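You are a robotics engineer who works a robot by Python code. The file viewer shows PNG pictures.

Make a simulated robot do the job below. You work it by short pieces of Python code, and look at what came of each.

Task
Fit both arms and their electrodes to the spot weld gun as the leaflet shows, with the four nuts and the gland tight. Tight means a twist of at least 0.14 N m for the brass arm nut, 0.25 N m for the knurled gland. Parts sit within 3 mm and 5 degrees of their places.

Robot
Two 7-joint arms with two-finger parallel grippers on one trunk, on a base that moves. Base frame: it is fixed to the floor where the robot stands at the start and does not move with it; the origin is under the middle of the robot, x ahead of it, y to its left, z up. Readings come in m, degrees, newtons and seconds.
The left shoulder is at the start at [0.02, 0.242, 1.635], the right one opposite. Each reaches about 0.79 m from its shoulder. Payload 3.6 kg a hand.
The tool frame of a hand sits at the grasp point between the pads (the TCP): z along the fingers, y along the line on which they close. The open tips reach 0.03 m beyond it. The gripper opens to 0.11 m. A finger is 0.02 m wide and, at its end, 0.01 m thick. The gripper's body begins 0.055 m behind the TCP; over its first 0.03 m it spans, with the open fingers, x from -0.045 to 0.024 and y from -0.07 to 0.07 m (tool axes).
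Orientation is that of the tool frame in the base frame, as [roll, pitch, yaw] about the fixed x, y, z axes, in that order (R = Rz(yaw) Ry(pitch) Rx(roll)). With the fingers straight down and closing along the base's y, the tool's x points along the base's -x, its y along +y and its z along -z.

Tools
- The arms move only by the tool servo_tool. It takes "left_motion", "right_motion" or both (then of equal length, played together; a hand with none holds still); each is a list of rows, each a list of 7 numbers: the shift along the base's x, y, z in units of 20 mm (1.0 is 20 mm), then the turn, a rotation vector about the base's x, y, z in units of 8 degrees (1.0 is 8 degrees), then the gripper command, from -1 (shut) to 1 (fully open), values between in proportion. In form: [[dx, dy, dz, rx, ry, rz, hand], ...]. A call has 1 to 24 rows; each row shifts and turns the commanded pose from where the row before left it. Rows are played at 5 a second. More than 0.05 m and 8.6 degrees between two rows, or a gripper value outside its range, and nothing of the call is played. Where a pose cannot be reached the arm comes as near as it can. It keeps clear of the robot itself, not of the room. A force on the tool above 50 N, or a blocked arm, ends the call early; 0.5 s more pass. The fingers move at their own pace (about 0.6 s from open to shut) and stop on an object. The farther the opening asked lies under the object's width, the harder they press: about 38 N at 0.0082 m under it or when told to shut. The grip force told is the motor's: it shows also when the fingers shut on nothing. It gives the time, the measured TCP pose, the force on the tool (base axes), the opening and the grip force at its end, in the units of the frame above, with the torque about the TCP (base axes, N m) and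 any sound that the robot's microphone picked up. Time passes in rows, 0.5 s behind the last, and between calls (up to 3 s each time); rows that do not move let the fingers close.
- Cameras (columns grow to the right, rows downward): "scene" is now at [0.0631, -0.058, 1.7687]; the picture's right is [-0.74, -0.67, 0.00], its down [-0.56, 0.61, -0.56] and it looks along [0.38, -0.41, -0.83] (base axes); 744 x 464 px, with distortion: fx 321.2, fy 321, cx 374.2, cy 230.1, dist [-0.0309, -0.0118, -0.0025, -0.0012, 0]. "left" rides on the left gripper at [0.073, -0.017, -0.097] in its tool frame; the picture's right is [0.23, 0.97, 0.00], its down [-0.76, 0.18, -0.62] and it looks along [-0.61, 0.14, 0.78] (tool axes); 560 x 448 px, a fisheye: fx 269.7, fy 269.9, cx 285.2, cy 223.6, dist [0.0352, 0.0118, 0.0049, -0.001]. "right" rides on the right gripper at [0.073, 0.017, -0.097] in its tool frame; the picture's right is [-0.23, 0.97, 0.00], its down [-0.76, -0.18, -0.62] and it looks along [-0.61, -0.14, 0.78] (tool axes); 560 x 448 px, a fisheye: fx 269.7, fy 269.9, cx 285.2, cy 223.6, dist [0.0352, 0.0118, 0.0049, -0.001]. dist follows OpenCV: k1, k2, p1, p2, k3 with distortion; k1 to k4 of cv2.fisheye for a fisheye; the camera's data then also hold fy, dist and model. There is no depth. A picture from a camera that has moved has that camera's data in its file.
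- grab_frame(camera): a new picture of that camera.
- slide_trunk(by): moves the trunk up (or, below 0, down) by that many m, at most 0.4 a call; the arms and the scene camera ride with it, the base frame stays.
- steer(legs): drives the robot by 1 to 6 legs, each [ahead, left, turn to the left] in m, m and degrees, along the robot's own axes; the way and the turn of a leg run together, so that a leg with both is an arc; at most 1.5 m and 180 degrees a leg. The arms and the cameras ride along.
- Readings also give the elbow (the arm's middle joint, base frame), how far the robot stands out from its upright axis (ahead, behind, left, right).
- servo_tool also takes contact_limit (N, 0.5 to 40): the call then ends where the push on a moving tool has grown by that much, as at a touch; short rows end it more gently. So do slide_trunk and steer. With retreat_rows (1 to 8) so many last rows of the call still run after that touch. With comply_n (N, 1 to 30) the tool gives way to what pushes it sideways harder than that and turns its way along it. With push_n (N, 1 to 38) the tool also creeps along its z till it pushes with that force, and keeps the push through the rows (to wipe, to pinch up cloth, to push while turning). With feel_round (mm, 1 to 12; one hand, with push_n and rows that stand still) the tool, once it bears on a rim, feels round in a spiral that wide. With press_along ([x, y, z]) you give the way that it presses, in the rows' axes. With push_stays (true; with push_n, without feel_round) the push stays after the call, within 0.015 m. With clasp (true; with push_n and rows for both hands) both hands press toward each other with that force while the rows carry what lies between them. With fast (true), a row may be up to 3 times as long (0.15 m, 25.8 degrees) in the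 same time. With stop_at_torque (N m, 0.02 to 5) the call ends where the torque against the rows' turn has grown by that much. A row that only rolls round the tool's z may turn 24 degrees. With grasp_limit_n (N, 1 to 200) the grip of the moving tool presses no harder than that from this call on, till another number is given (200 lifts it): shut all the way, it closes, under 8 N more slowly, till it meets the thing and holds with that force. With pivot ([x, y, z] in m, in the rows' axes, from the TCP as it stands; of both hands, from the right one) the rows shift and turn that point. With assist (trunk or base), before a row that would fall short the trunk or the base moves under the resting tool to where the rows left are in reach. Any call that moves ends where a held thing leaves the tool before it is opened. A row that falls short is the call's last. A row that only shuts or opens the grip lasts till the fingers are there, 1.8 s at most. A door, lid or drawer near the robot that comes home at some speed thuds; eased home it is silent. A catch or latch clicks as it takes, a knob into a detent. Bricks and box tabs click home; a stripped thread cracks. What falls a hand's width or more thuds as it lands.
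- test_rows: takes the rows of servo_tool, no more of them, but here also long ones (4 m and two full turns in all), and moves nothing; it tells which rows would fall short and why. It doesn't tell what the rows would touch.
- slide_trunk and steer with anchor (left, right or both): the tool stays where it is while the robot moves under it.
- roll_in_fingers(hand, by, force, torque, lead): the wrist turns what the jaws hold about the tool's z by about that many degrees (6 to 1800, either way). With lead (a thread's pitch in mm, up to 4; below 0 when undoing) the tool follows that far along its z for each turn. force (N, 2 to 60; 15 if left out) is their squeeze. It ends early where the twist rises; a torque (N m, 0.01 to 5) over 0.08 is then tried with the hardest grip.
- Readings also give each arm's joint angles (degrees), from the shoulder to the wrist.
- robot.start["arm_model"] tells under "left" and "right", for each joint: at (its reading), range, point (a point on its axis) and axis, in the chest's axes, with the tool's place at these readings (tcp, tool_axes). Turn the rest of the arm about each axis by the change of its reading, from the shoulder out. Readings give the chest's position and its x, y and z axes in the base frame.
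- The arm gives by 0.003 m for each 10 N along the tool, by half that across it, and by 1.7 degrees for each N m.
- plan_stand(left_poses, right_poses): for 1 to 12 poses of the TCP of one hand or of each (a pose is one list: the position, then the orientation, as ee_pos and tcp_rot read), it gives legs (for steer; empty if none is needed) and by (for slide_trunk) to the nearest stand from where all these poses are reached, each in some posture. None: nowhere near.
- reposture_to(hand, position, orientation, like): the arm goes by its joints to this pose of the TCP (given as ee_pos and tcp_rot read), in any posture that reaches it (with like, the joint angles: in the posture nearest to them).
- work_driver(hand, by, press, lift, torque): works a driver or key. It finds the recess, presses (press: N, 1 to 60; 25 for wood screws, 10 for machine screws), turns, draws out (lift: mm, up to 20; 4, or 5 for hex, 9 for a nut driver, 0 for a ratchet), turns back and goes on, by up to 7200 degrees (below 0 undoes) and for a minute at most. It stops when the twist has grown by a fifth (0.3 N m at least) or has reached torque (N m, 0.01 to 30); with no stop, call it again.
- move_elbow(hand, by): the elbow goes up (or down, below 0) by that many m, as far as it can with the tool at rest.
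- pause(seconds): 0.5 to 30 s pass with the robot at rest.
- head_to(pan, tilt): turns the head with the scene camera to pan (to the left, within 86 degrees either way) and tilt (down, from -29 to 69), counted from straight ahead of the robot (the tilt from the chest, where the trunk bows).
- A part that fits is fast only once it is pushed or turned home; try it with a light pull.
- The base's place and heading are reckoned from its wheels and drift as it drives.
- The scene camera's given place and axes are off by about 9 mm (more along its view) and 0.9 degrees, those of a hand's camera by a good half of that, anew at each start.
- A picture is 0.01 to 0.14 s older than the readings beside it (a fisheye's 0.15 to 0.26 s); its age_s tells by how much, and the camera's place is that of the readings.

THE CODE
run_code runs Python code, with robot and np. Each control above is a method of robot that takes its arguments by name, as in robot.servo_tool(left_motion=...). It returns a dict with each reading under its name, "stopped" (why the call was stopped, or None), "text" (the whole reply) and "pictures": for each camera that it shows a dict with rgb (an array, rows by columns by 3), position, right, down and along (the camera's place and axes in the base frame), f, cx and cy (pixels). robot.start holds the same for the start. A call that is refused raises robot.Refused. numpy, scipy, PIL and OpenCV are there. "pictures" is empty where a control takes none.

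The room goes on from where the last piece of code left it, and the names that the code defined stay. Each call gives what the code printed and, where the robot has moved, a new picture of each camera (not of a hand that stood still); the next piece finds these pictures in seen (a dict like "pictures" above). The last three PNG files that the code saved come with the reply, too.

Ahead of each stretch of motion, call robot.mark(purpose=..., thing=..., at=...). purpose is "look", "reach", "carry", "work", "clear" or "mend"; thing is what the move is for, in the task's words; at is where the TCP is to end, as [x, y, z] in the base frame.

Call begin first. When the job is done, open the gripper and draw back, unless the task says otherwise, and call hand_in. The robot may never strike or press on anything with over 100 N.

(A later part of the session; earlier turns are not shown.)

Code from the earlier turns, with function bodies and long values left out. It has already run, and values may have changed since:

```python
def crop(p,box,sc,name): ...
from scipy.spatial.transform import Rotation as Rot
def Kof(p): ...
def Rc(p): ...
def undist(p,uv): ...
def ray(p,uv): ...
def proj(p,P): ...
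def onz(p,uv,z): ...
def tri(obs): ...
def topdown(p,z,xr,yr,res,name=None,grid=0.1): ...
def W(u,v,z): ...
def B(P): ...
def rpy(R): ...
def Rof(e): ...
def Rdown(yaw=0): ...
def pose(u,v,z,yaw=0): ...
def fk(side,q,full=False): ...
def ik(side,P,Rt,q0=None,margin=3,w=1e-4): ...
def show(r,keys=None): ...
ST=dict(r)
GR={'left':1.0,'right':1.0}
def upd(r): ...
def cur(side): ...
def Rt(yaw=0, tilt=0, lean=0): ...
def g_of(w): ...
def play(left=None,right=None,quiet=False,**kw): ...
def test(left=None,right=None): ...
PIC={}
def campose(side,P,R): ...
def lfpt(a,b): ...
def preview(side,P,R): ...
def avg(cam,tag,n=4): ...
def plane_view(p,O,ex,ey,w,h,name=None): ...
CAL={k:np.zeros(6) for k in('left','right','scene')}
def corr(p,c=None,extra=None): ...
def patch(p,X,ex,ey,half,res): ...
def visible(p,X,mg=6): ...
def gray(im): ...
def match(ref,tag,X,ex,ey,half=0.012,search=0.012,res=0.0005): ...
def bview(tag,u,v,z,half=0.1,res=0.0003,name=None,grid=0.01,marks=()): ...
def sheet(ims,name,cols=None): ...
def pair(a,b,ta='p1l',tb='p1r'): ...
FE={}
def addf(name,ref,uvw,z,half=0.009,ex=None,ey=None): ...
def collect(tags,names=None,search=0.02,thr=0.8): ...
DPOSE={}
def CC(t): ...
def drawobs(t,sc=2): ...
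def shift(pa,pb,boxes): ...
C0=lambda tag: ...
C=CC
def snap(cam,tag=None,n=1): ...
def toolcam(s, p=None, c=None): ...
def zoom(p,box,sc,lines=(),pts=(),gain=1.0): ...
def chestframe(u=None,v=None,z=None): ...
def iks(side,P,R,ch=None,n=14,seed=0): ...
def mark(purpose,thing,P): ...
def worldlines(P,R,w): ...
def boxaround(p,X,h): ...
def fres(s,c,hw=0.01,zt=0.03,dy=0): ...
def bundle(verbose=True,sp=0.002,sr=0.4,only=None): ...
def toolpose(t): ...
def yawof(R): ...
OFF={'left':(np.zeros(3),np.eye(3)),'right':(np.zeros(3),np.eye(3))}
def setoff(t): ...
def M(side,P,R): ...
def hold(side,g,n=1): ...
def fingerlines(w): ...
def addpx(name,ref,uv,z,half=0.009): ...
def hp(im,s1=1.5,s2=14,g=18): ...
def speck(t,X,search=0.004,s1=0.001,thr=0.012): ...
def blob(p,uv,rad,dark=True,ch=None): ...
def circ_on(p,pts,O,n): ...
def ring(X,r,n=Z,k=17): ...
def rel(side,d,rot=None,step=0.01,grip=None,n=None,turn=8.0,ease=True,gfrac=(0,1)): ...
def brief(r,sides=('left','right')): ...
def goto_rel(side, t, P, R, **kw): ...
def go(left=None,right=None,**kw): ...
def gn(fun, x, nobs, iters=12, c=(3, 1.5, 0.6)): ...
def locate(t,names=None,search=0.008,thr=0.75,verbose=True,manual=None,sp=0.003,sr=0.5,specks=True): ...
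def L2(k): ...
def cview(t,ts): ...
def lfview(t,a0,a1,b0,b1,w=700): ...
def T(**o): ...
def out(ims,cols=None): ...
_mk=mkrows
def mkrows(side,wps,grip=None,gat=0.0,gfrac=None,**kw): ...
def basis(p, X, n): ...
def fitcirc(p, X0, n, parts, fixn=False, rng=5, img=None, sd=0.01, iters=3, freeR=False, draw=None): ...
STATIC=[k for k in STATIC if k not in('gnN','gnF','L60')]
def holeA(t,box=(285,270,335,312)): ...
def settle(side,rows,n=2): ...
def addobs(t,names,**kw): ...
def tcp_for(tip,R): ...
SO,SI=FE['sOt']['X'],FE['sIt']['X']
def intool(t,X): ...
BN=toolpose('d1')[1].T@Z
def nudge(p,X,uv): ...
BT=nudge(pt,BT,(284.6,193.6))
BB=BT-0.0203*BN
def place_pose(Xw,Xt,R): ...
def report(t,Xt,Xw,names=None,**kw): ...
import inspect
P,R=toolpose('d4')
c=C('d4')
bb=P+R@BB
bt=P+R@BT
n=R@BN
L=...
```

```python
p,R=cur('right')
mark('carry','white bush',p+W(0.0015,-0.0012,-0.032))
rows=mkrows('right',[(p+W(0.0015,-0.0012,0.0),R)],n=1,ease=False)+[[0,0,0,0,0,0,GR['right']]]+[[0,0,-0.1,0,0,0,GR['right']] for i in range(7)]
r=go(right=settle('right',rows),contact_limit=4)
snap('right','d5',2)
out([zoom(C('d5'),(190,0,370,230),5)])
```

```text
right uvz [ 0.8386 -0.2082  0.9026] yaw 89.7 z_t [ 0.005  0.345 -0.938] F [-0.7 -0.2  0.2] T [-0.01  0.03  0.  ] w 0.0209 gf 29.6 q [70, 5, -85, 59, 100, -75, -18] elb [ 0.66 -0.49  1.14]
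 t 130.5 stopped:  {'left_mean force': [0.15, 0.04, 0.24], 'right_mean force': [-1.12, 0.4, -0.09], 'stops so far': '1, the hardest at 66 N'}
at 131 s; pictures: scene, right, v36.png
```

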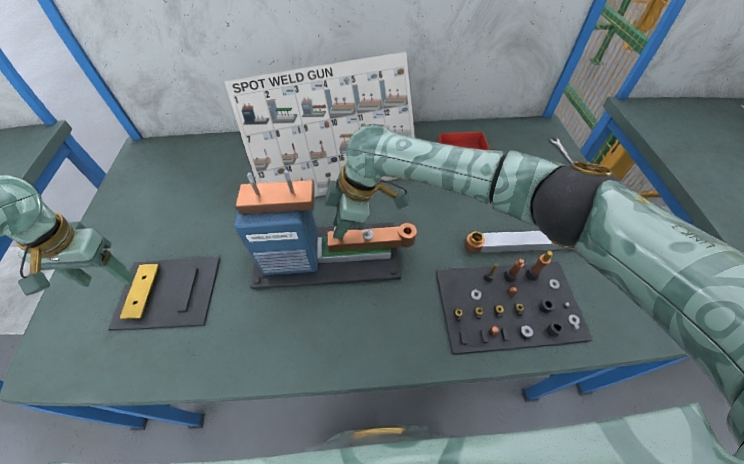

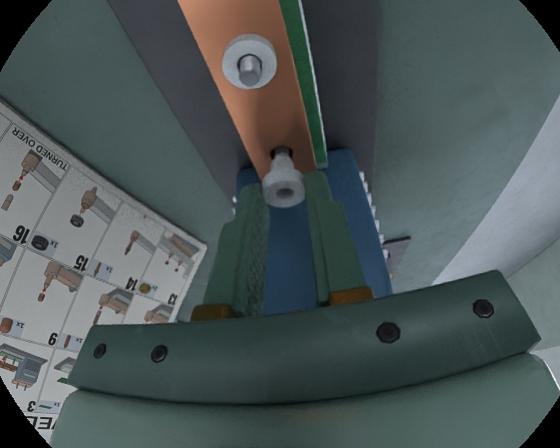

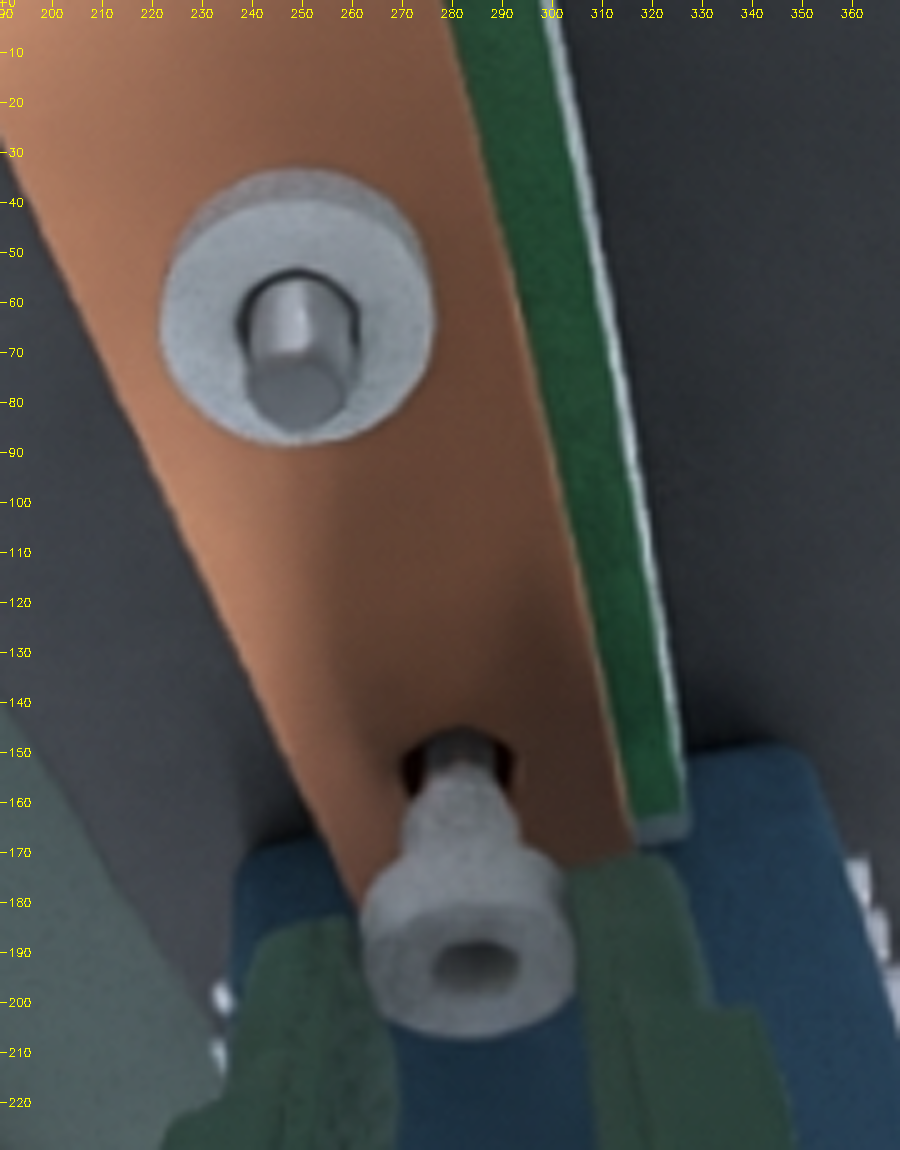

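```python
rows=[[0,0,-0.125,0,0,0,GR['right']] for i in range(8)]
r=go(right=settle('right',rows),contact_limit=5)
snap('right','d6',2)
out([zoom(C('d6'),(190,20,370,230),5)])
```

```text
right uvz [ 0.8378 -0.208   0.8958] yaw 89.8 z_t [ 0.003  0.345 -0.938] F [-0.8 -0.6 -1.2] T [-0.04  0.03 -0.02] w 0.0209 gf 28.9 q [69, 4, -85, 58, 100, -74, -18] elb [ 0.66 -0.49  1.14]
 t 131.9 stopped: stopped in row 4 (right hand): the force on the tool changed by as much as was asked; the  {'stops so far': '1, the hardest at 66 N'}
at 132 s; pictures: scene, right, v37.png
```

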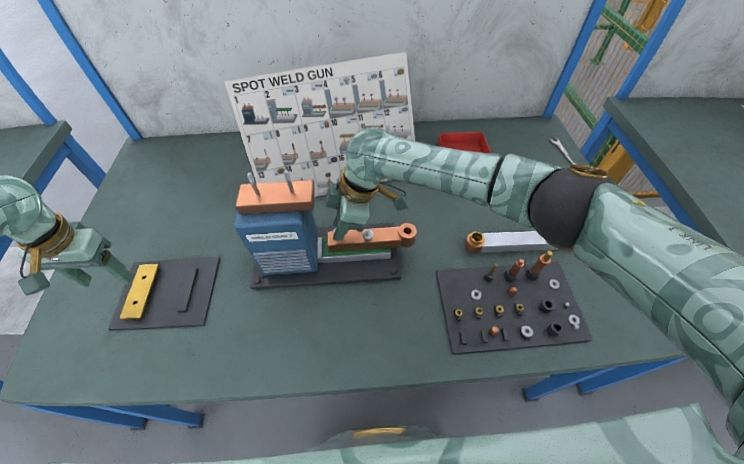

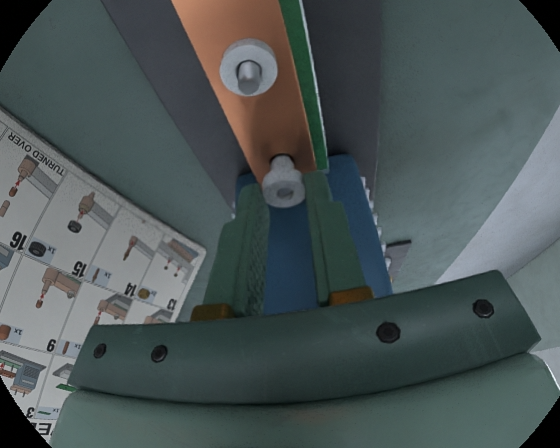

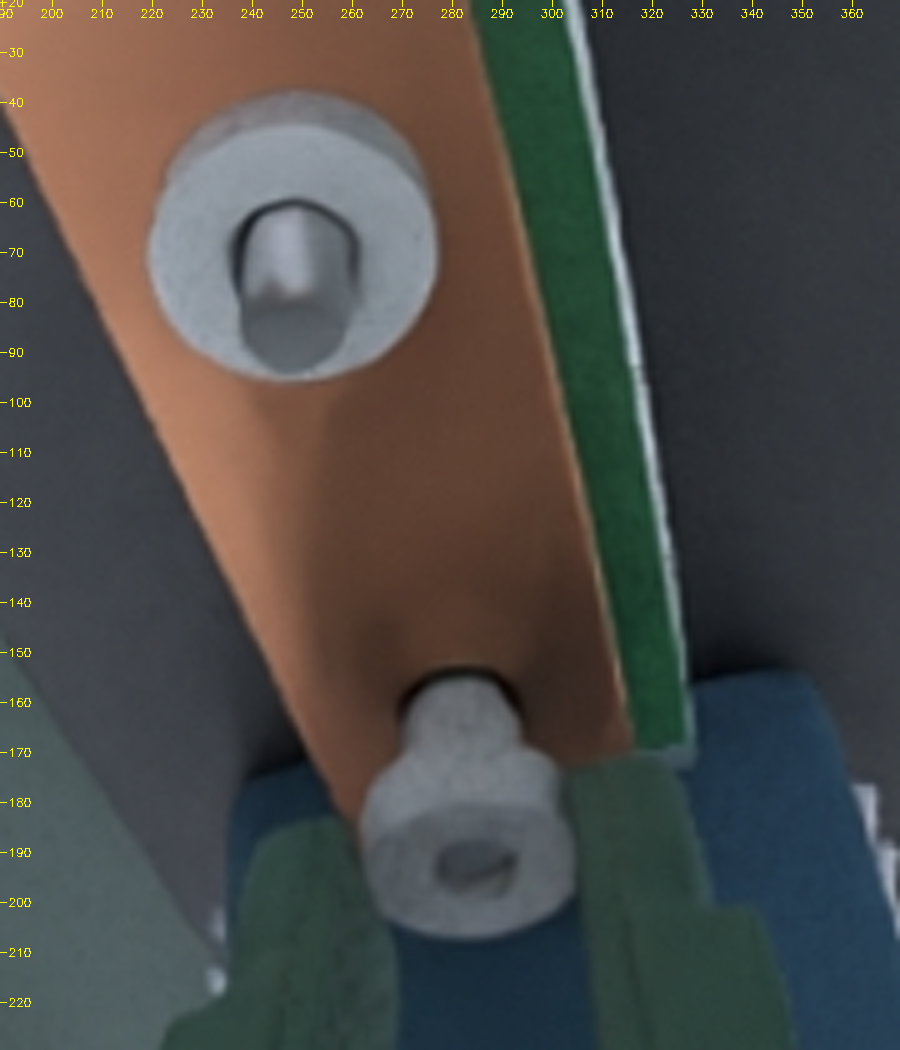

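```python
p,R=cur('right')
mark('work','white bush',p+W(0.0003,-0.001,-0.012))
rows=rel('right',(0.0003,-0.0012,0),n=6,ease=False)+hold('right',GR['right'],4)
r=play(right=rows,push_n=3,press_along=[0,0,-1])
print(r['text'][:600])
snap('right','d7',2)
out([zoom(C('d7'),(190,20,370,230),5)])
```

```text
right uvz [ 0.839  -0.2086  0.8932] yaw 90.0 z_t [ 0.     0.35  -0.937] F [-3.5  1.4  2.6] T [0.01 0.14 0.03] w 0.0209 gf 28.7 q [69, 4, -84, 57, 100, -74, -19] elb [ 0.65 -0.49  1.14]
 t 134.1 stopped:  {'left_mean force': [-0.01, -0.13, -0.16], 'right_mean force': [-2.58, 1.81, 3.06], 'stops so far': '1, the hardest at 66 N'}
time_s: 134.1
left_ee_pos: [0.7788, -0.0382, 0.9207]
left_tcp_rot: [179.8, -0.3, 159.9]
left_force: [1.5, -0.9, -0.5]
left_mean force: [-0.01, -0.13, -0.16]
left_wrist_torque: [-0.02, 0.0, 0.0]
left_grip_width: 0.0702
left_gripper_force: 0.2
left_joint angles: [86.3, 70.6, -109.3, 86.9, 109.1, -74.3, 37.5]
left_elbow: [0.5574, 0.0911, 1.2427]
right_ee_pos: [0.7171, -0.483, 0.8932]
right_tcp_rot: [-180.0, 20.5, -110.0]
right_force: [-2.8, 2.5, 2.6]
right_mean force: [-2.58, 1.81, 3.06]
right_wrist_torque: [0.06, 0.13, 0.03]
right_grip_width: 0.0209
right_gripper_force: 28.7
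right_joint angles:
at 134 s; pictures: scene, right, v38.png
```

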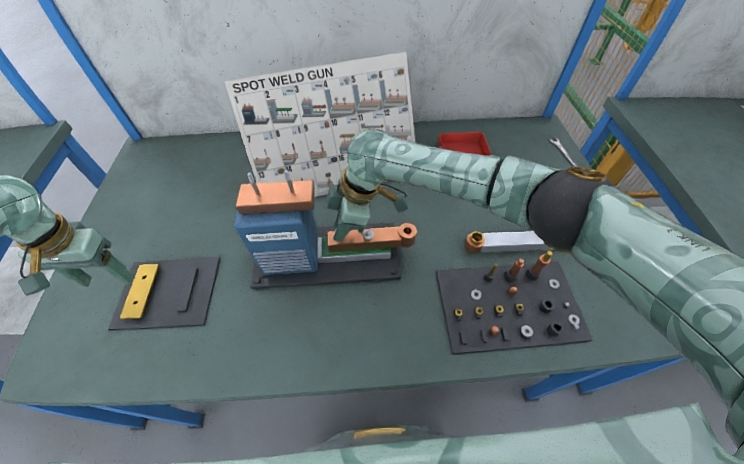

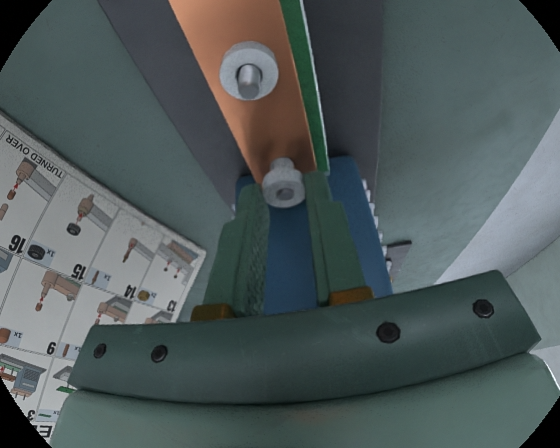

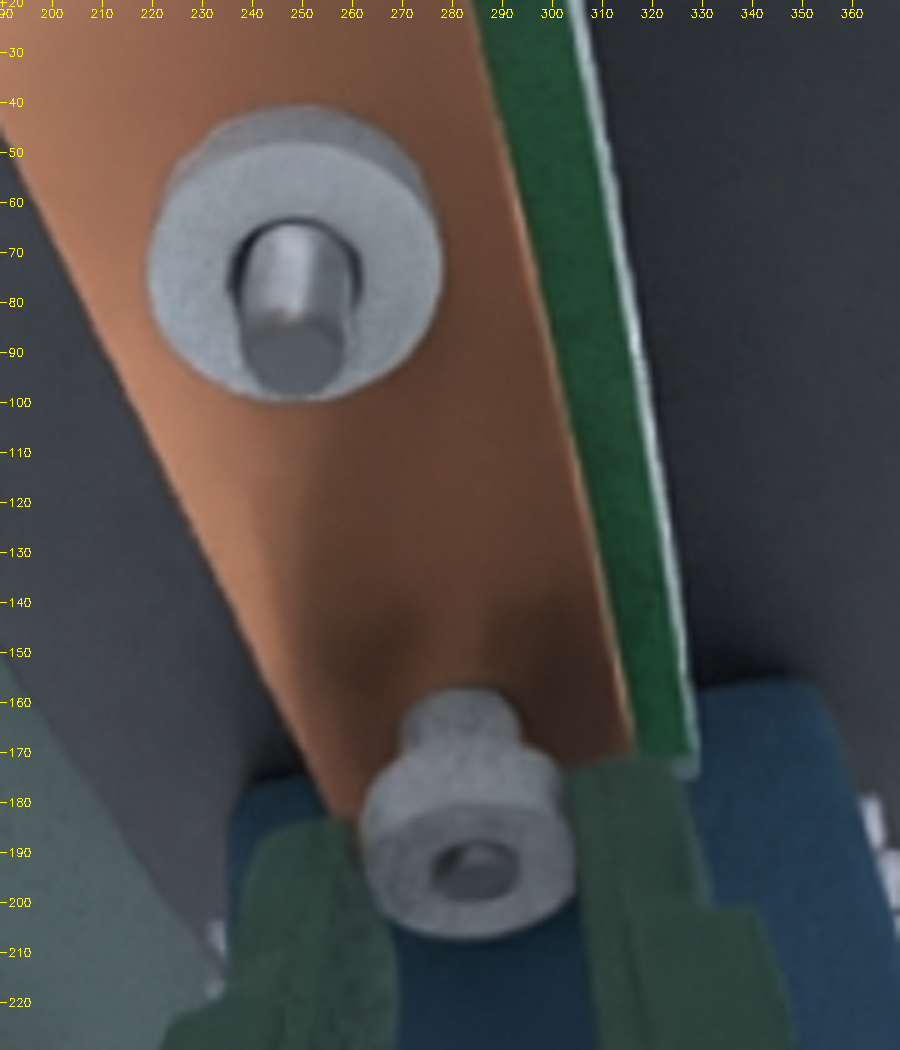

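```python
rows=rel('right',(-0.0004,0.0001,-0.002),n=1,ease=False)+[[0,0,-0.1,0,0,0,GR['right']] for i in range(5)]
r=go(right=settle('right',rows),contact_limit=7)
snap('right','d8',2)
out([zoom(C('d8'),(190,20,370,230),5)])
```

```text
right uvz [ 0.838  -0.209   0.8808] yaw 90.0 z_t [ 0.     0.35  -0.937] F [-3.3  1.4  4.7] T [0.04 0.11 0.02] w 0.0209 gf 29.4 q [68, 3, -84, 55, 99, -73, -21] elb [ 0.65 -0.48  1.13]
 t 135.9 stopped:  {'left_mean force': [0.23, 0.23, -0.12], 'right_mean force': [-1.85, 3.11, 4.5], 'stops so far': '1, the hardest at 66 N'}
at 136 s; pictures: scene, right, v39.png
```

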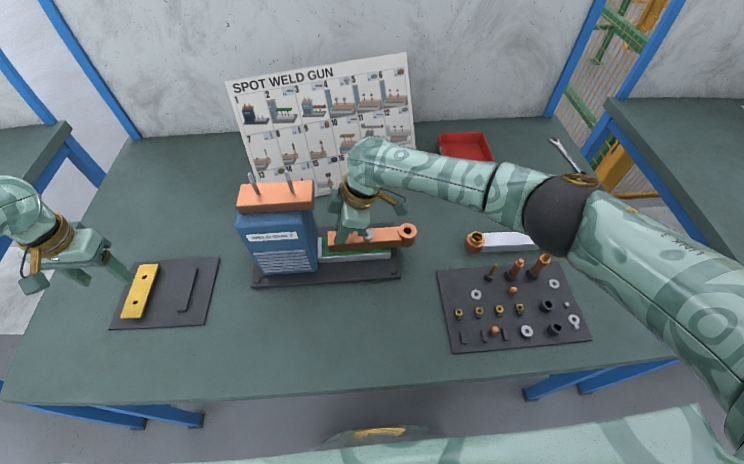

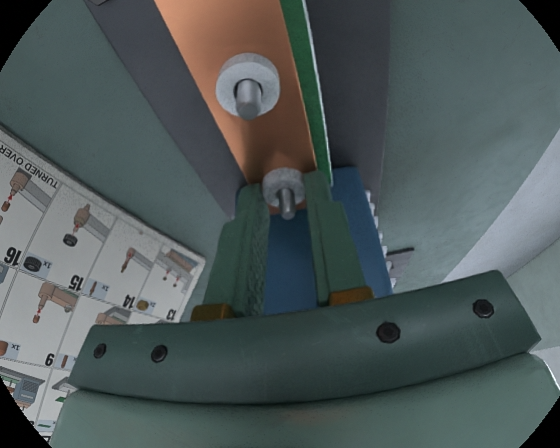

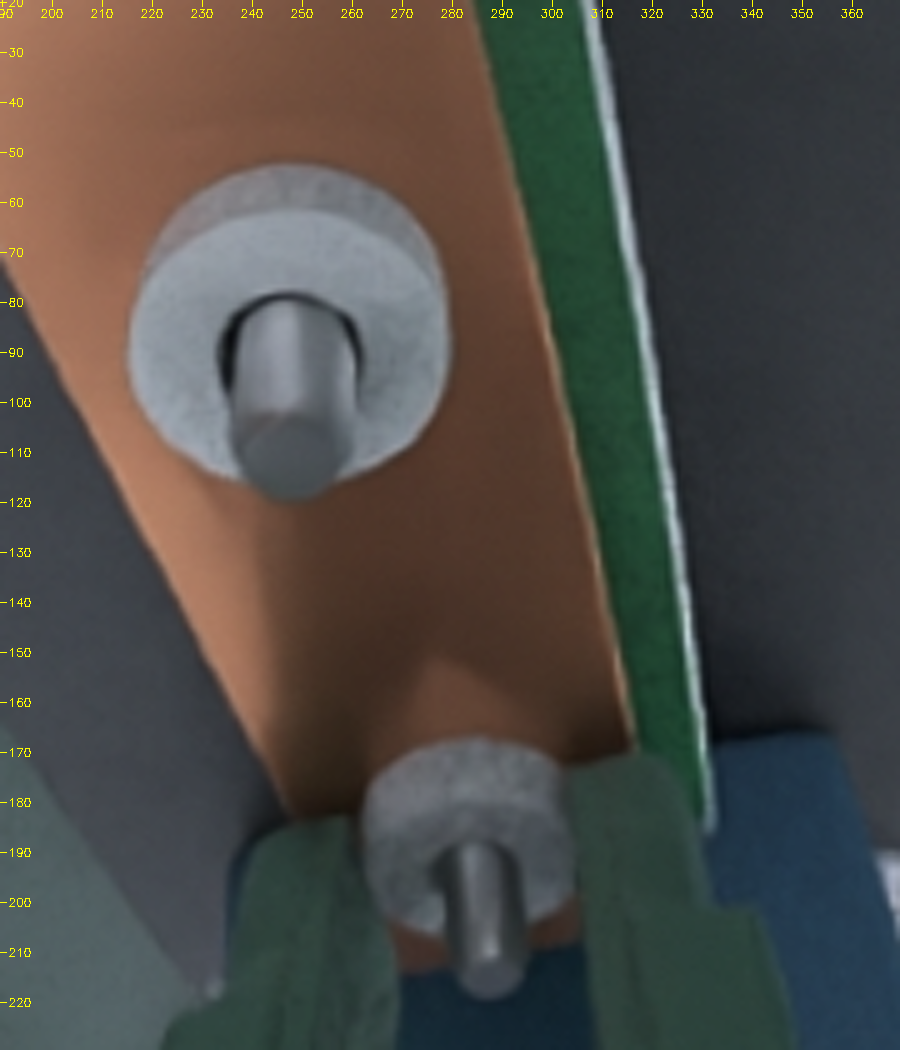

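```python
print({k:(p['cam'],B(p['position']).round(3).tolist()) for k,p in PIC.items()})
print({k:B(FE[k]['X']).round(4).tolist() for k in FE if k[0] in 'wnbct'})
```

```text
{'p1l': ('left', [0.592, -0.24, 1.291]), 'p1r': ('right', [0.639, -0.396, 1.254]), 'p1s': ('scene', [0.411, -0.18, 1.77]), 'p2l': ('left', [0.656, 0.118, 1.355]), 'p2r': ('right', [0.732, -0.308, 1.186]), 'p2s': ('scene', [0.409, -0.179, 1.771]), 'p3l': ('left', [0.656, 0.118, 1.168]), 'p3r': ('right', [0.732, -0.308, 1.187]), 'p3s': ('scene', [0.415, -0.179, 1.58]), 'p4l': ('left', [0.655, 0.118, 1.047]), 'p4r': ('right', [0.732, -0.309, 1.069]), 'p4s': ('scene', [0.433, -0.179, 1.46]), 'p5r': ('right', [0.885, -0.265, 1.005]), 'p5s': ('scene', [0.433, -0.179, 1.46]), 'p6r': ('right', [0.786, -0.361, 1.086]), 'p6s': ('scene', [0.433, -0.179, 1.46]), 'p7r': ('right', [0.701, -0.453, 1.078]), 'p7s': ('scene', [0.434, -0.179, 1.46]), 'p7r2': ('right', [0.701, -0.453, 1.078]), 'p4l2': ('left', [0.655, 0.118, 1.047]), 'p8l': ('left', [0.657, 0.119, 0.992]), 'p8r': ('right', [0.702, -0.453, 1.024]), 'p9l': ('left', [0.673, 0.111, 0.958]), 'p9s': ('scene', [0.448, -0.179, 1.404]), 'g0': ('left', [0.681, 0.116, 0.914]), 'g1': ('left', [0.683, 0.116, 0.914]), 'g2': ('left', [0.645, -0.028, 1.014]), 'g3': ('left', [0.644, -0.107, 1.013]), 'g3r': ('right', [0.704, -0.535, 1.024]), 'g3s': ('scene', [0.448, -0.258, 1.404]), 'g4': ('left', [0.852, -0.331, 1.011]), 'g4s': ('scene', [0.448, -0.26, 1.404]), 'g5': ('left', [0.854, -0.321, 0.995]), 'g5s': ('scene', [0.448, -0.26, 1.404]), 'g6': ('left', [0.855, -0.321, 0.99]), 'g6s': ('scene', [0.448, -0.26, 1.404]), 'g7': ('left', [0.854, -0.319, 0.99]), 'g7s': ('scene', [0.448, -0.26, 1.404]), 'g8': ('left', [0.854, -0.321, 0.99]), 'g8s': ('scene', [0.448, -0.26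, 1.404]), 'g9': ('left', [0.853, -0.319, 0.976]), 'g9s': ('scene', [0.448, -0.26, 1.404]), 'g10': ('left', [0.853, -0.318, 0.943]), 'g10s': ('scene', [0.448, -0.259, 1.404]), 'g11': ('left', [0.826, -0.339, 1.024]), 'g11s': ('scene', [0.448, -0.26, 1.404]), 'c0': ('right', [0.683, -0.007, 0.982]), 'y0': ('left', [0.672, 0.212, 1.018]), 'c0s': ('scene', [0.448, -0.259, 1.405]), 'c1': ('right', [0.683, -0.006, 0.919]), 'c2': ('right', [0.683, -0.015, 0.969]), 'c3': ('right', [0.764, -0.36, 1.022]), 'c3s': ('scene', [0.449, -0.259, 1.405]), 'c4': ('right', [0.818, -0.347, 1.016]), 'c4s': ('scene', [0.45, -0.259, 1.405]), 'c5': ('right', [0.817, -0.347, 0.981]), 'c5s': ('scene', [0.45, -0.259, 1.405]), 'c6': ('right', [0.818, -0.345, 0.966]), 'c6s': ('scene', [0.45, -0.259, 1.405]), 'c7': ('right', [0.817, -0.345, 0.96]), 'c7s': ('scene', [0.449, -0.259, 1.405]), 'c8': ('right', [0.82, -0.346, 0.96]), 'c8s': ('scene', [0.45, -0.259, 1.405]), 'c9': ('right', [0.818, -0.344, 0.957]), 'c9s': ('scene', [0.448, -0.259, 1.405]), 'c10': ('right', [0.82, -0.346, 0.956]), 'c10s': ('scene', [0.449, -0.259, 1.405]), 'c11': ('right', [0.818, -0.345, 0.956]), 'c11s': ('scene', [0.449, -0.259, 1.405]), 'c12': ('right', [0.817, -0.346, 0.957]), 'c12s': ('scene', [0.448, -0.259, 1.405]), 'c13': ('right', [0.803, -0.363, 1.023]), 'b0': ('right', [0.547, -0.597, 0.965]), 'b1_': ('right', [0.545, -0.602, 0.928]), 'b2_': ('right', [0.545, -0.599, 0.927]), 'b3': ('right', [0.546, -0.599, 0.929]), 'b4': ('right', [0.546, -0.599, 0.932]), 'b5': ('right', [0.546, -0.599, 0.933]), 'b6': ('right', [0.546, -0.598, 0.962]), 'b7': ('right', [0.819, -0.337, 1.025]), 'b7s': ('scene', [0.448, -0.259, 1.407]), 'b8': ('right', [0.821, -0.333, 1.009]), 'b8s': ('scene', [0.446, -0.259, 1.407]), 'b9': ('right',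 [0.82, -0.337, 1.009]), 'b9s': ('scene', [0.448, -0.259, 1.407]), 'b10': ('right', [0.82, -0.34, 1.003]), 'b10s': ('scene', [0.447, -0.259, 1.407]), 'b11': ('right', [0.82, -0.34, 0.989]), 'b11s': ('scene', [0.447, -0.259, 1.407]), 'b12': ('right', [0.82, -0.339, 0.988]), 'b12s': ('scene', [0.447, -0.259, 1.407]), 'b13': ('right', [0.818, -0.339, 0.989]), 'b13s': ('scene', [0.448, -0.259, 1.407]), 'b14': ('right', [0.818, -0.339, 0.962]), 'b15': ('right', [0.819, -0.339, 0.964]), 'b15s': ('scene', [0.447, -0.259, 1.407]), 'b16': ('right', [0.821, -0.339, 0.964]), 'b16s': ('scene', [0.447, -0.259, 1.407]), 'b17': ('right', [0.822, -0.34, 0.964]), 'b17s': ('scene', [0.448, -0.259, 1.407]), 'b18': ('right', [0.821, -0.339, 0.964]), 'b18s': ('scene', [0.448, -0.259, 1.407]), 'd0': ('right', [0.56, -0.6, 0.925]), 'd1': ('right', [0.56, -0.599, 0.903]), 'd2': ('right', [0.561, -0.6, 0.927]), 'd3': ('right', [0.819, -0.31, 0.981]), 'd3s': ('scene', [0.448, -0.259, 1.406]), 'd4': ('right', [0.819, -0.31, 0.981]), 'd4s': ('scene', [0.448, -0.259, 1.406]), 'd4l': ('left', [0.671, 0.212, 1.017]), 'd5': ('right', [0.821, -0.312, 0.968]), 'd6': ('right', [0.82, -0.311, 0.961]), 'd7': ('right', [0.82, -0.313, 0.958]), 'd8': ('right', [0.821, -0.312, 0.946])}
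{'cuA': [0.6667, -0.1482, 0.8096], 'cuB': [0.6665, -0.088, 0.8097], 'cuE': [0.6667, -0.0022, 0.8166], 'w1': [0.7079, -0.4796, 0.79], 'w2': [0.6197, -0.5567, 0.7989], 'w3': [0.7169, -0.6544, 0.7902], 'w4': [0.6363, -0.6648, 0.7887], 'n1': [0.6685, -0.4312, 0.8018], 'n2': [0.6684, -0.473, 0.8017], 'n3': [0.6681, -0.515, 0.8021], 'n4': [0.6695, -0.556, 0.8017], 'b1': [0.6679, -0.6156, 0.8128], 'b2': [0.6204, -0.6151, 0.8126], 'bedNO': [0.8089, -0.3079, 0.818], 'bedFO': [0.8629, -0.3083, 0.8172], 'bedNI': [0.8103, -0.151, 0.8206]}
at 136 s; pictures: none, as the robot has not moved
```

```python
out([zoom(C('b0'),(0,0,400,300),2.4),zoom(C('d0'),(0,0,400,300),2.4),zoom(C('p8r'),(160,100,560,400),2.4),zoom(C('g3r'),(100,100,500,400),2.4)],2)
```

```text
at 136 s; pictures: v40.png
```

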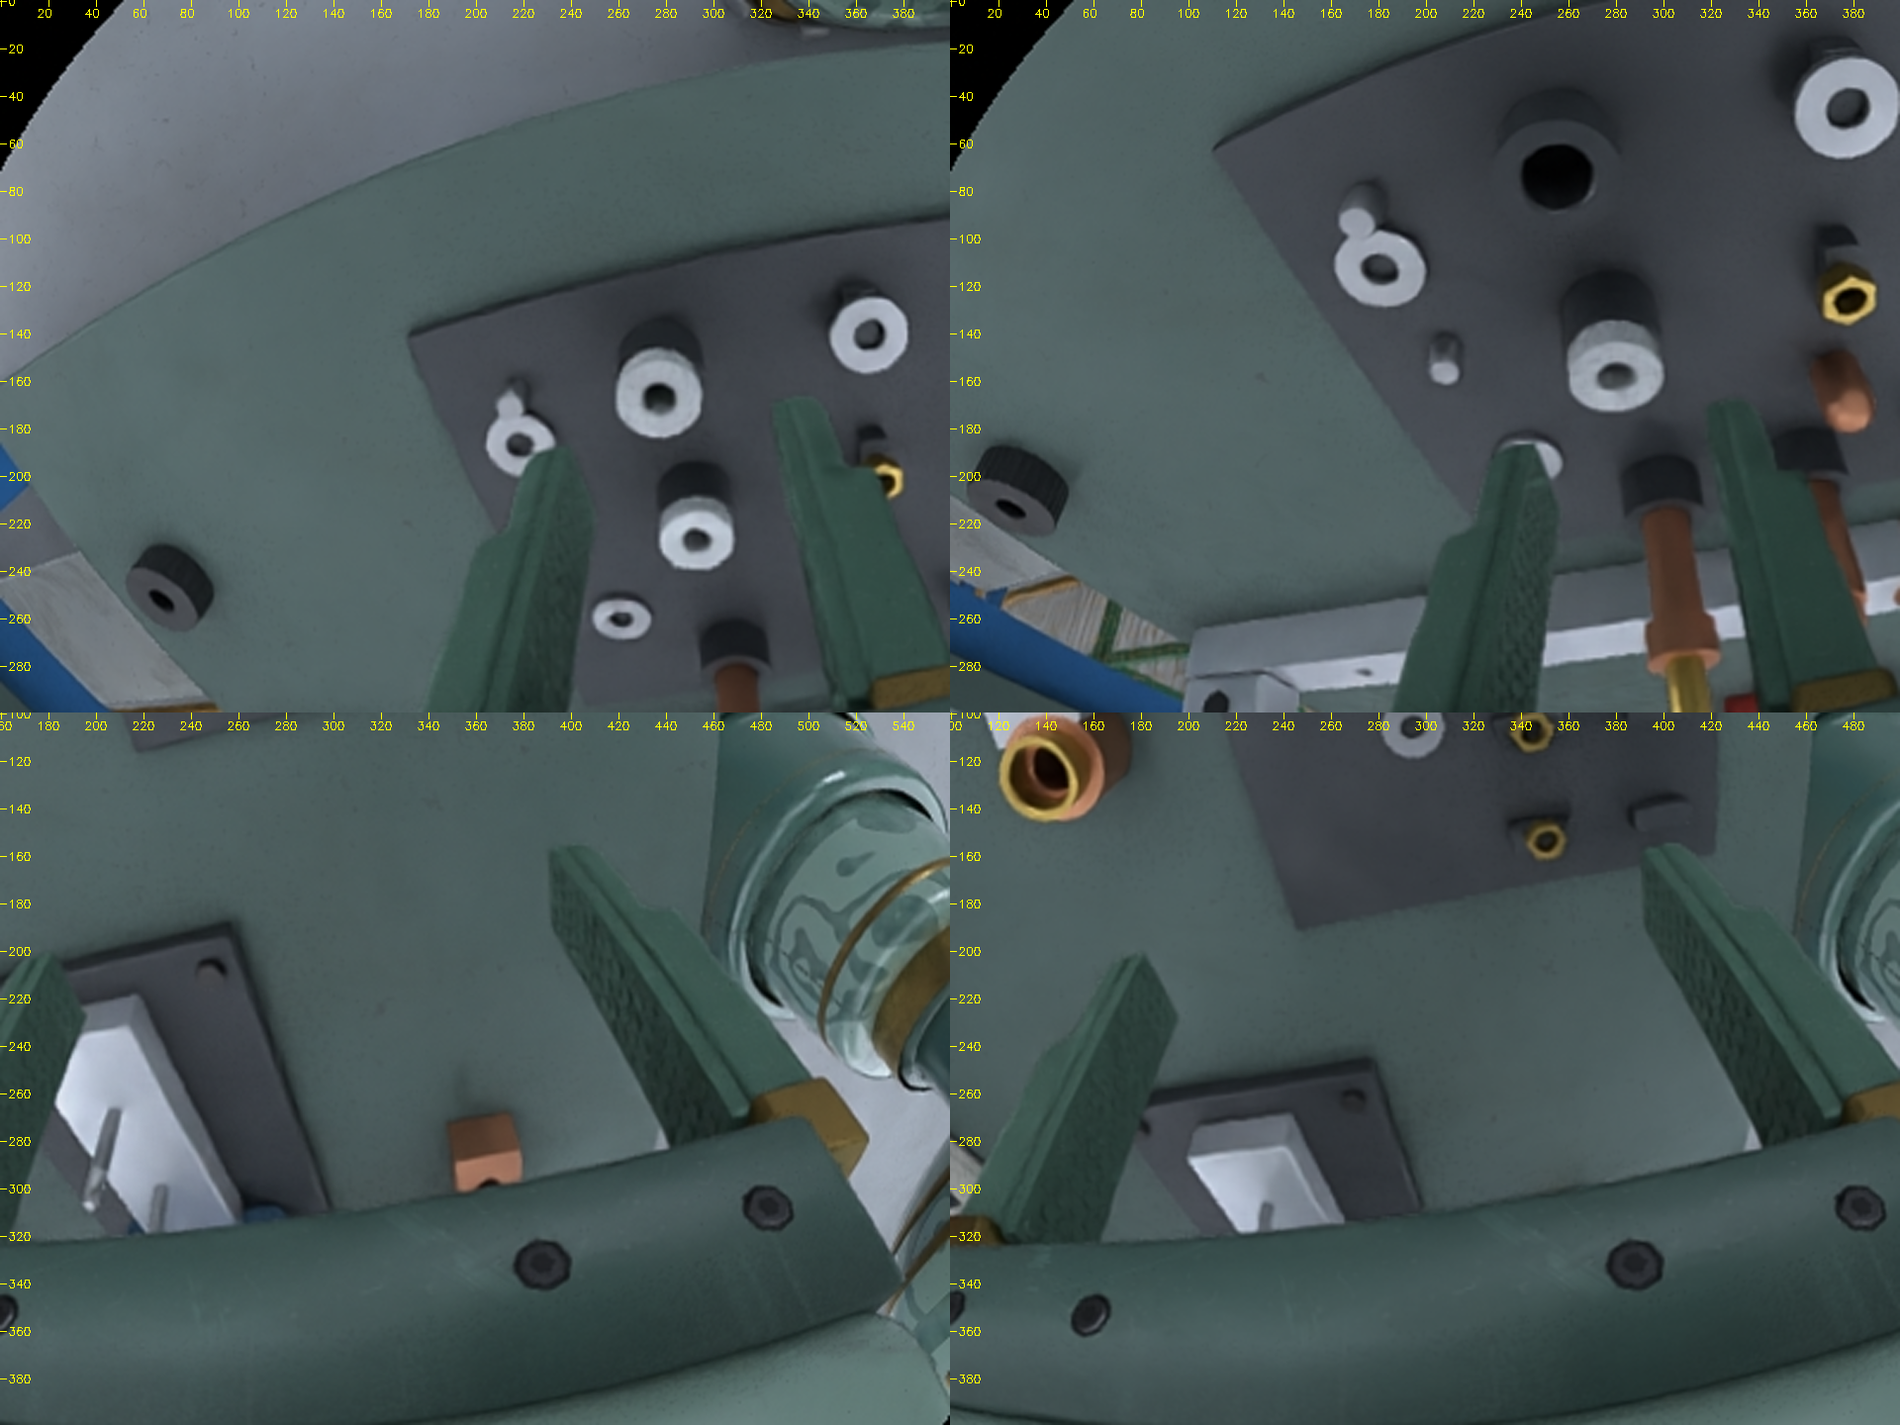

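```python
for t in ['d0','d1','d2','d3']:
    P_,R_=toolpose(t); print(t,(B(P_-PIC[t]['tcp'])*1e3).round(1),B(np.degrees(Rot.from_matrix(R_@PIC[t]['Rt'].T).as_rotvec())).round(2))
SEAT={'bushI':cur('right')}
p,R=cur('right')
mark('clear','white bush',p+W(0,-0.02,0.045))
g=g_of(0.036)
play(right=hold('right',g,1),quiet=True,grasp_limit_n=30)
XtW=np.array([0.003,0,0.0245]); Rw=Rt(0,20)
Xw=FE['w2']['X']-[0,0,0.00175]
Pg=place_pose(Xw,XtW,Rw); Ph=Pg+[0,0,0.028]
print(B(Pg))
rows=mkrows('right',[(p+W(0,-0.012,0.03),R),(W(0.81,-0.28,0.94),Rt(80,20))],step=0.025,ease=True)
rows2=mkrows('right',[(p+W(0,-0.012,0.03),R),(W(0.81,-0.28,0.94),Rt(78,20)),(W(0.66,-0.50,0.915),Rt(15,20)),(Ph+[0,0,0.02],Rw),(Ph,Rw)],step=0.035)
mark('reach','washer',Ph)
r=go(right=settle('right',rows2))
snap('right','e0',2); snap('scene','e0s',1)
OFF['right']=(toolpose('d1')[0]-PIC['d1']['tcp'],toolpose('d1')[1]@PIC['d1']['Rt'].T)
locate('e0',['w1','w2','w3','w4','n1','n2','n3','n4','mat1','mat2'])
out([zoom(C('e0'),(140,40,460,300),4,[ring(FE['w2']['X'],0.0112),ring(FE['w2']['X'],0.0045)])])
```

```text
d0 [ 0.9 -0.  -0.1] [ 0.08 -0.08  0.09]
d1 [-0.1  0.2 -1.6] [ 0.11  0.08 -0.05]
d2 [ 0.9  0.2 -1.4] [ 0.03 -0.05 -0.05]
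d3 [-1.6  0.1 -1.8] [0.02 0.14 0.07]
[ 0.6142 -0.5567  0.8212]
right uvz [ 0.6154 -0.558   0.8484] yaw 0.2 z_t [ 0.337 -0.002 -0.941] F [-0.9 -0.  -0.3] T [ 0.01 -0.03 -0.02] w 0.0358 gf 0.1 q [46, 72, -95, 129, 38, -68, 100] elb [ 0.45 -0.79  1.18]
 t 141.1 stopped:  {'left_mean force': [0.11, -0.04, 0.27], 'right_mean force': [0.39, 0.01, -0.36], 'stops so far': '1, the hardest at 66 N'}
e0 6 {'w1': 0.3, 'w2': 0.7, 'w4': 0.5, 'n1': 0.5, 'n4': 0.3, 'mat2': 1.2}
off right [ 0.7  0.4 -1.3] [ 0.2   0.33 -0.27]
at 141 s; pictures: scene, right, v41.png
```

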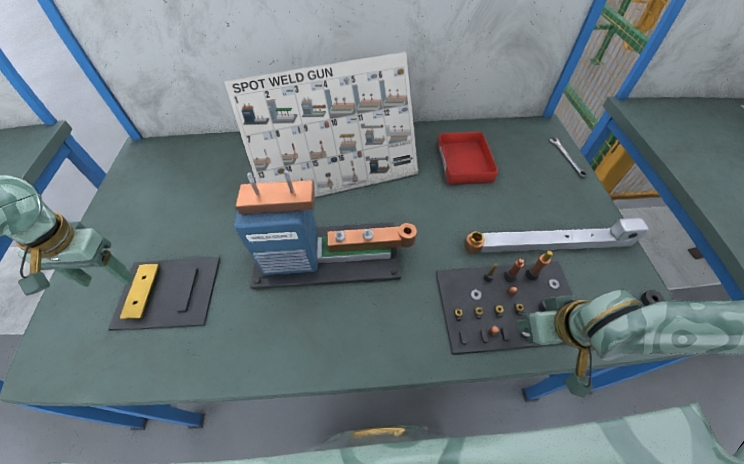

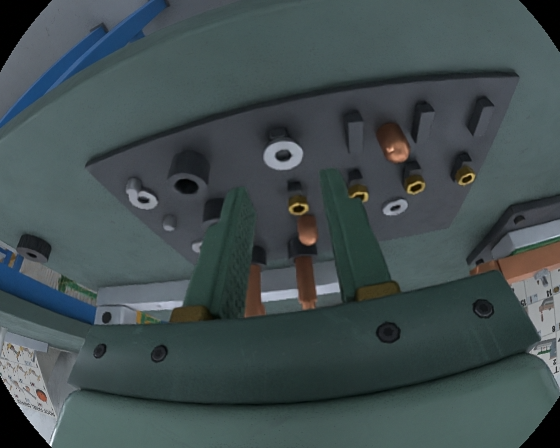

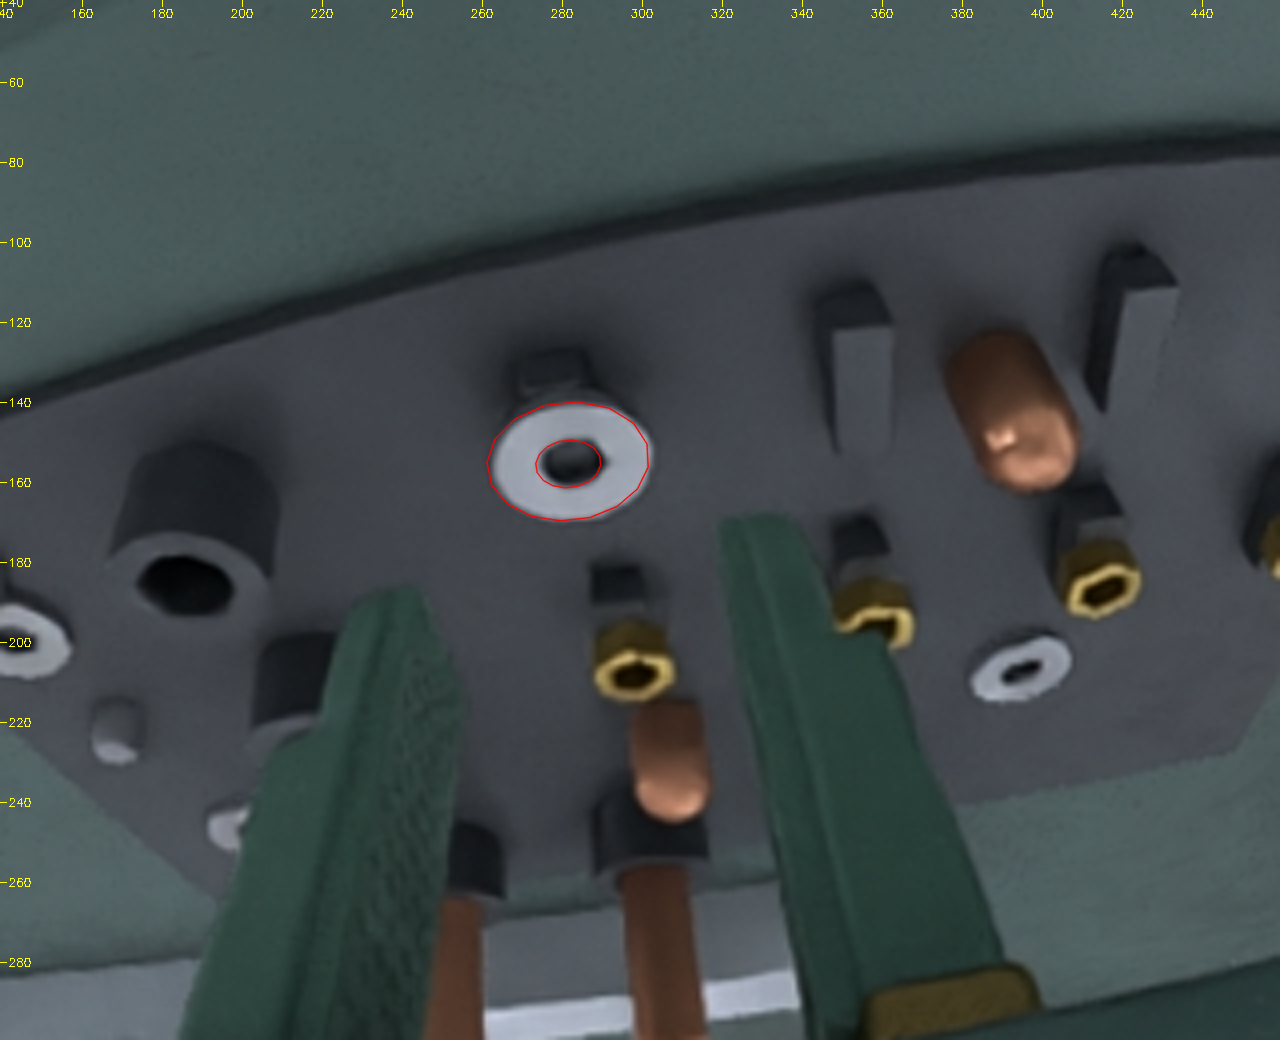

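```python
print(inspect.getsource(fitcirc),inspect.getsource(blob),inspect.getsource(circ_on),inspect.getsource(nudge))
Xtop=nudge(C('e0'),FE['w2']['X'],(282.3,155.0)); print(B(Xtop))
Xw=Xtop-[0,0,0.00175]; Pg=place_pose(Xw,XtW,Rw)
mark('reach','washer',Pg)
rows=goto_rel('right','e0',Pg,Rw,step=0.008)
r=go(right=settle('right',rows,1),contact_limit=5)
snap('right','e1',2)
locate('e1',['w1','w2','w4','n1','n2','n3','n4','mat1','mat2'])
print(intool('e1',Xw))
out([zoom(C('e1'),(180,100,400,280),5,[ring(Xtop,0.0112)])])
```

```text
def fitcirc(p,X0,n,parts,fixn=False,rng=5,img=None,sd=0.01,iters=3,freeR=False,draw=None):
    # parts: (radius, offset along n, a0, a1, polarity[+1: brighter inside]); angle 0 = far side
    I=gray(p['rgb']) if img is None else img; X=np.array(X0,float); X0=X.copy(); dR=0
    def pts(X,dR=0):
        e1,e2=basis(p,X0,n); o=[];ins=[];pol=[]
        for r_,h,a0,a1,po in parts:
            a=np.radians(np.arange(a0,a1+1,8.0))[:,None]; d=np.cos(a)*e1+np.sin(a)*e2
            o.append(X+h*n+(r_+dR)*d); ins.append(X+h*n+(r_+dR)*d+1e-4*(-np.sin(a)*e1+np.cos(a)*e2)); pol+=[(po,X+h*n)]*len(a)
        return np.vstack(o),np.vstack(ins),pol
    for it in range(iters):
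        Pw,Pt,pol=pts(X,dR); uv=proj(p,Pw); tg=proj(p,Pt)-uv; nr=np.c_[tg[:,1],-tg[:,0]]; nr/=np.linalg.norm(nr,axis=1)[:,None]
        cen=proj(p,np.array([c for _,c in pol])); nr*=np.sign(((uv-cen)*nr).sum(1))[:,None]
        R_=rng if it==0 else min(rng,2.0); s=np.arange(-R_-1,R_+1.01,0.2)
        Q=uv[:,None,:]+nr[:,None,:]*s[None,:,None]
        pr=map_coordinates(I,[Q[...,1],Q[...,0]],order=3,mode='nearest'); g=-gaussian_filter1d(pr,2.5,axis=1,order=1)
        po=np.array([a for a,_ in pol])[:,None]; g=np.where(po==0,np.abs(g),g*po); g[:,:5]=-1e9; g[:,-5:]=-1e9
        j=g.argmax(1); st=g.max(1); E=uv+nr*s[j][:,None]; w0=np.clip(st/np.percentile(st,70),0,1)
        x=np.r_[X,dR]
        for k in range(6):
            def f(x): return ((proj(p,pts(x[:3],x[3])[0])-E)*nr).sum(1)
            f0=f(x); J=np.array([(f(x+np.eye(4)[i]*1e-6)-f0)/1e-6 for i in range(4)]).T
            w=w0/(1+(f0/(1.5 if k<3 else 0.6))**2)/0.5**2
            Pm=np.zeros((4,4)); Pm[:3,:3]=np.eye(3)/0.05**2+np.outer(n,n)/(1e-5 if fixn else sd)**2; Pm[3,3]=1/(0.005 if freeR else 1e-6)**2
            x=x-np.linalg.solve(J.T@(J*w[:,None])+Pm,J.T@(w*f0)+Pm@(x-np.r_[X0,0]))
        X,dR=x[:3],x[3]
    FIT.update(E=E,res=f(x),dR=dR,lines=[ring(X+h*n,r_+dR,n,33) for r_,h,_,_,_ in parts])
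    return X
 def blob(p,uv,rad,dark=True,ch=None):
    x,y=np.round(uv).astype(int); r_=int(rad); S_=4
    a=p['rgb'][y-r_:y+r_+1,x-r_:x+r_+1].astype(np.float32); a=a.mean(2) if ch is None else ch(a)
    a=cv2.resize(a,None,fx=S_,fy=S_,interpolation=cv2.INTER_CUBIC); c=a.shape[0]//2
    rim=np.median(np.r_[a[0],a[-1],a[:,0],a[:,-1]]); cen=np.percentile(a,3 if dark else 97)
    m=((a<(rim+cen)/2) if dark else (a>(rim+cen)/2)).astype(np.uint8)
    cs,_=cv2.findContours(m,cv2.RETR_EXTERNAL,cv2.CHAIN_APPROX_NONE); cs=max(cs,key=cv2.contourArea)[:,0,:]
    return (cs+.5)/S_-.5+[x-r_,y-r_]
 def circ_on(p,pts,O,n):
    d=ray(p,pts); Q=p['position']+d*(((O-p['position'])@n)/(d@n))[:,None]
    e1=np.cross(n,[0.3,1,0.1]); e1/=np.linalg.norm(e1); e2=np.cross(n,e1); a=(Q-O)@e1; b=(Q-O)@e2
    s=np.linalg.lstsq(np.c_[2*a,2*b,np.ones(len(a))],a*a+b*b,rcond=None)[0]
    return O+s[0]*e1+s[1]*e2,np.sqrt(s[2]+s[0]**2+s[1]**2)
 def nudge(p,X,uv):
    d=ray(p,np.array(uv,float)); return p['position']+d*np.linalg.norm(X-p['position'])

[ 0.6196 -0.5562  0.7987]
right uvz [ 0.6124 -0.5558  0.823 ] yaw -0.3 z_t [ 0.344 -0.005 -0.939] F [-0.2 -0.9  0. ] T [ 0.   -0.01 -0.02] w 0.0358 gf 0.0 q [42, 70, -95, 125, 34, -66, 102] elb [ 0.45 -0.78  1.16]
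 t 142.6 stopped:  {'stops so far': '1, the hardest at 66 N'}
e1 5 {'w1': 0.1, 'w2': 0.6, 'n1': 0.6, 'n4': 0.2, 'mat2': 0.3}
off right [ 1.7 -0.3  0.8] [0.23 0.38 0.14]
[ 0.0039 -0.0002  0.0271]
at 143 s; pictures: scene, right, v42.png
```

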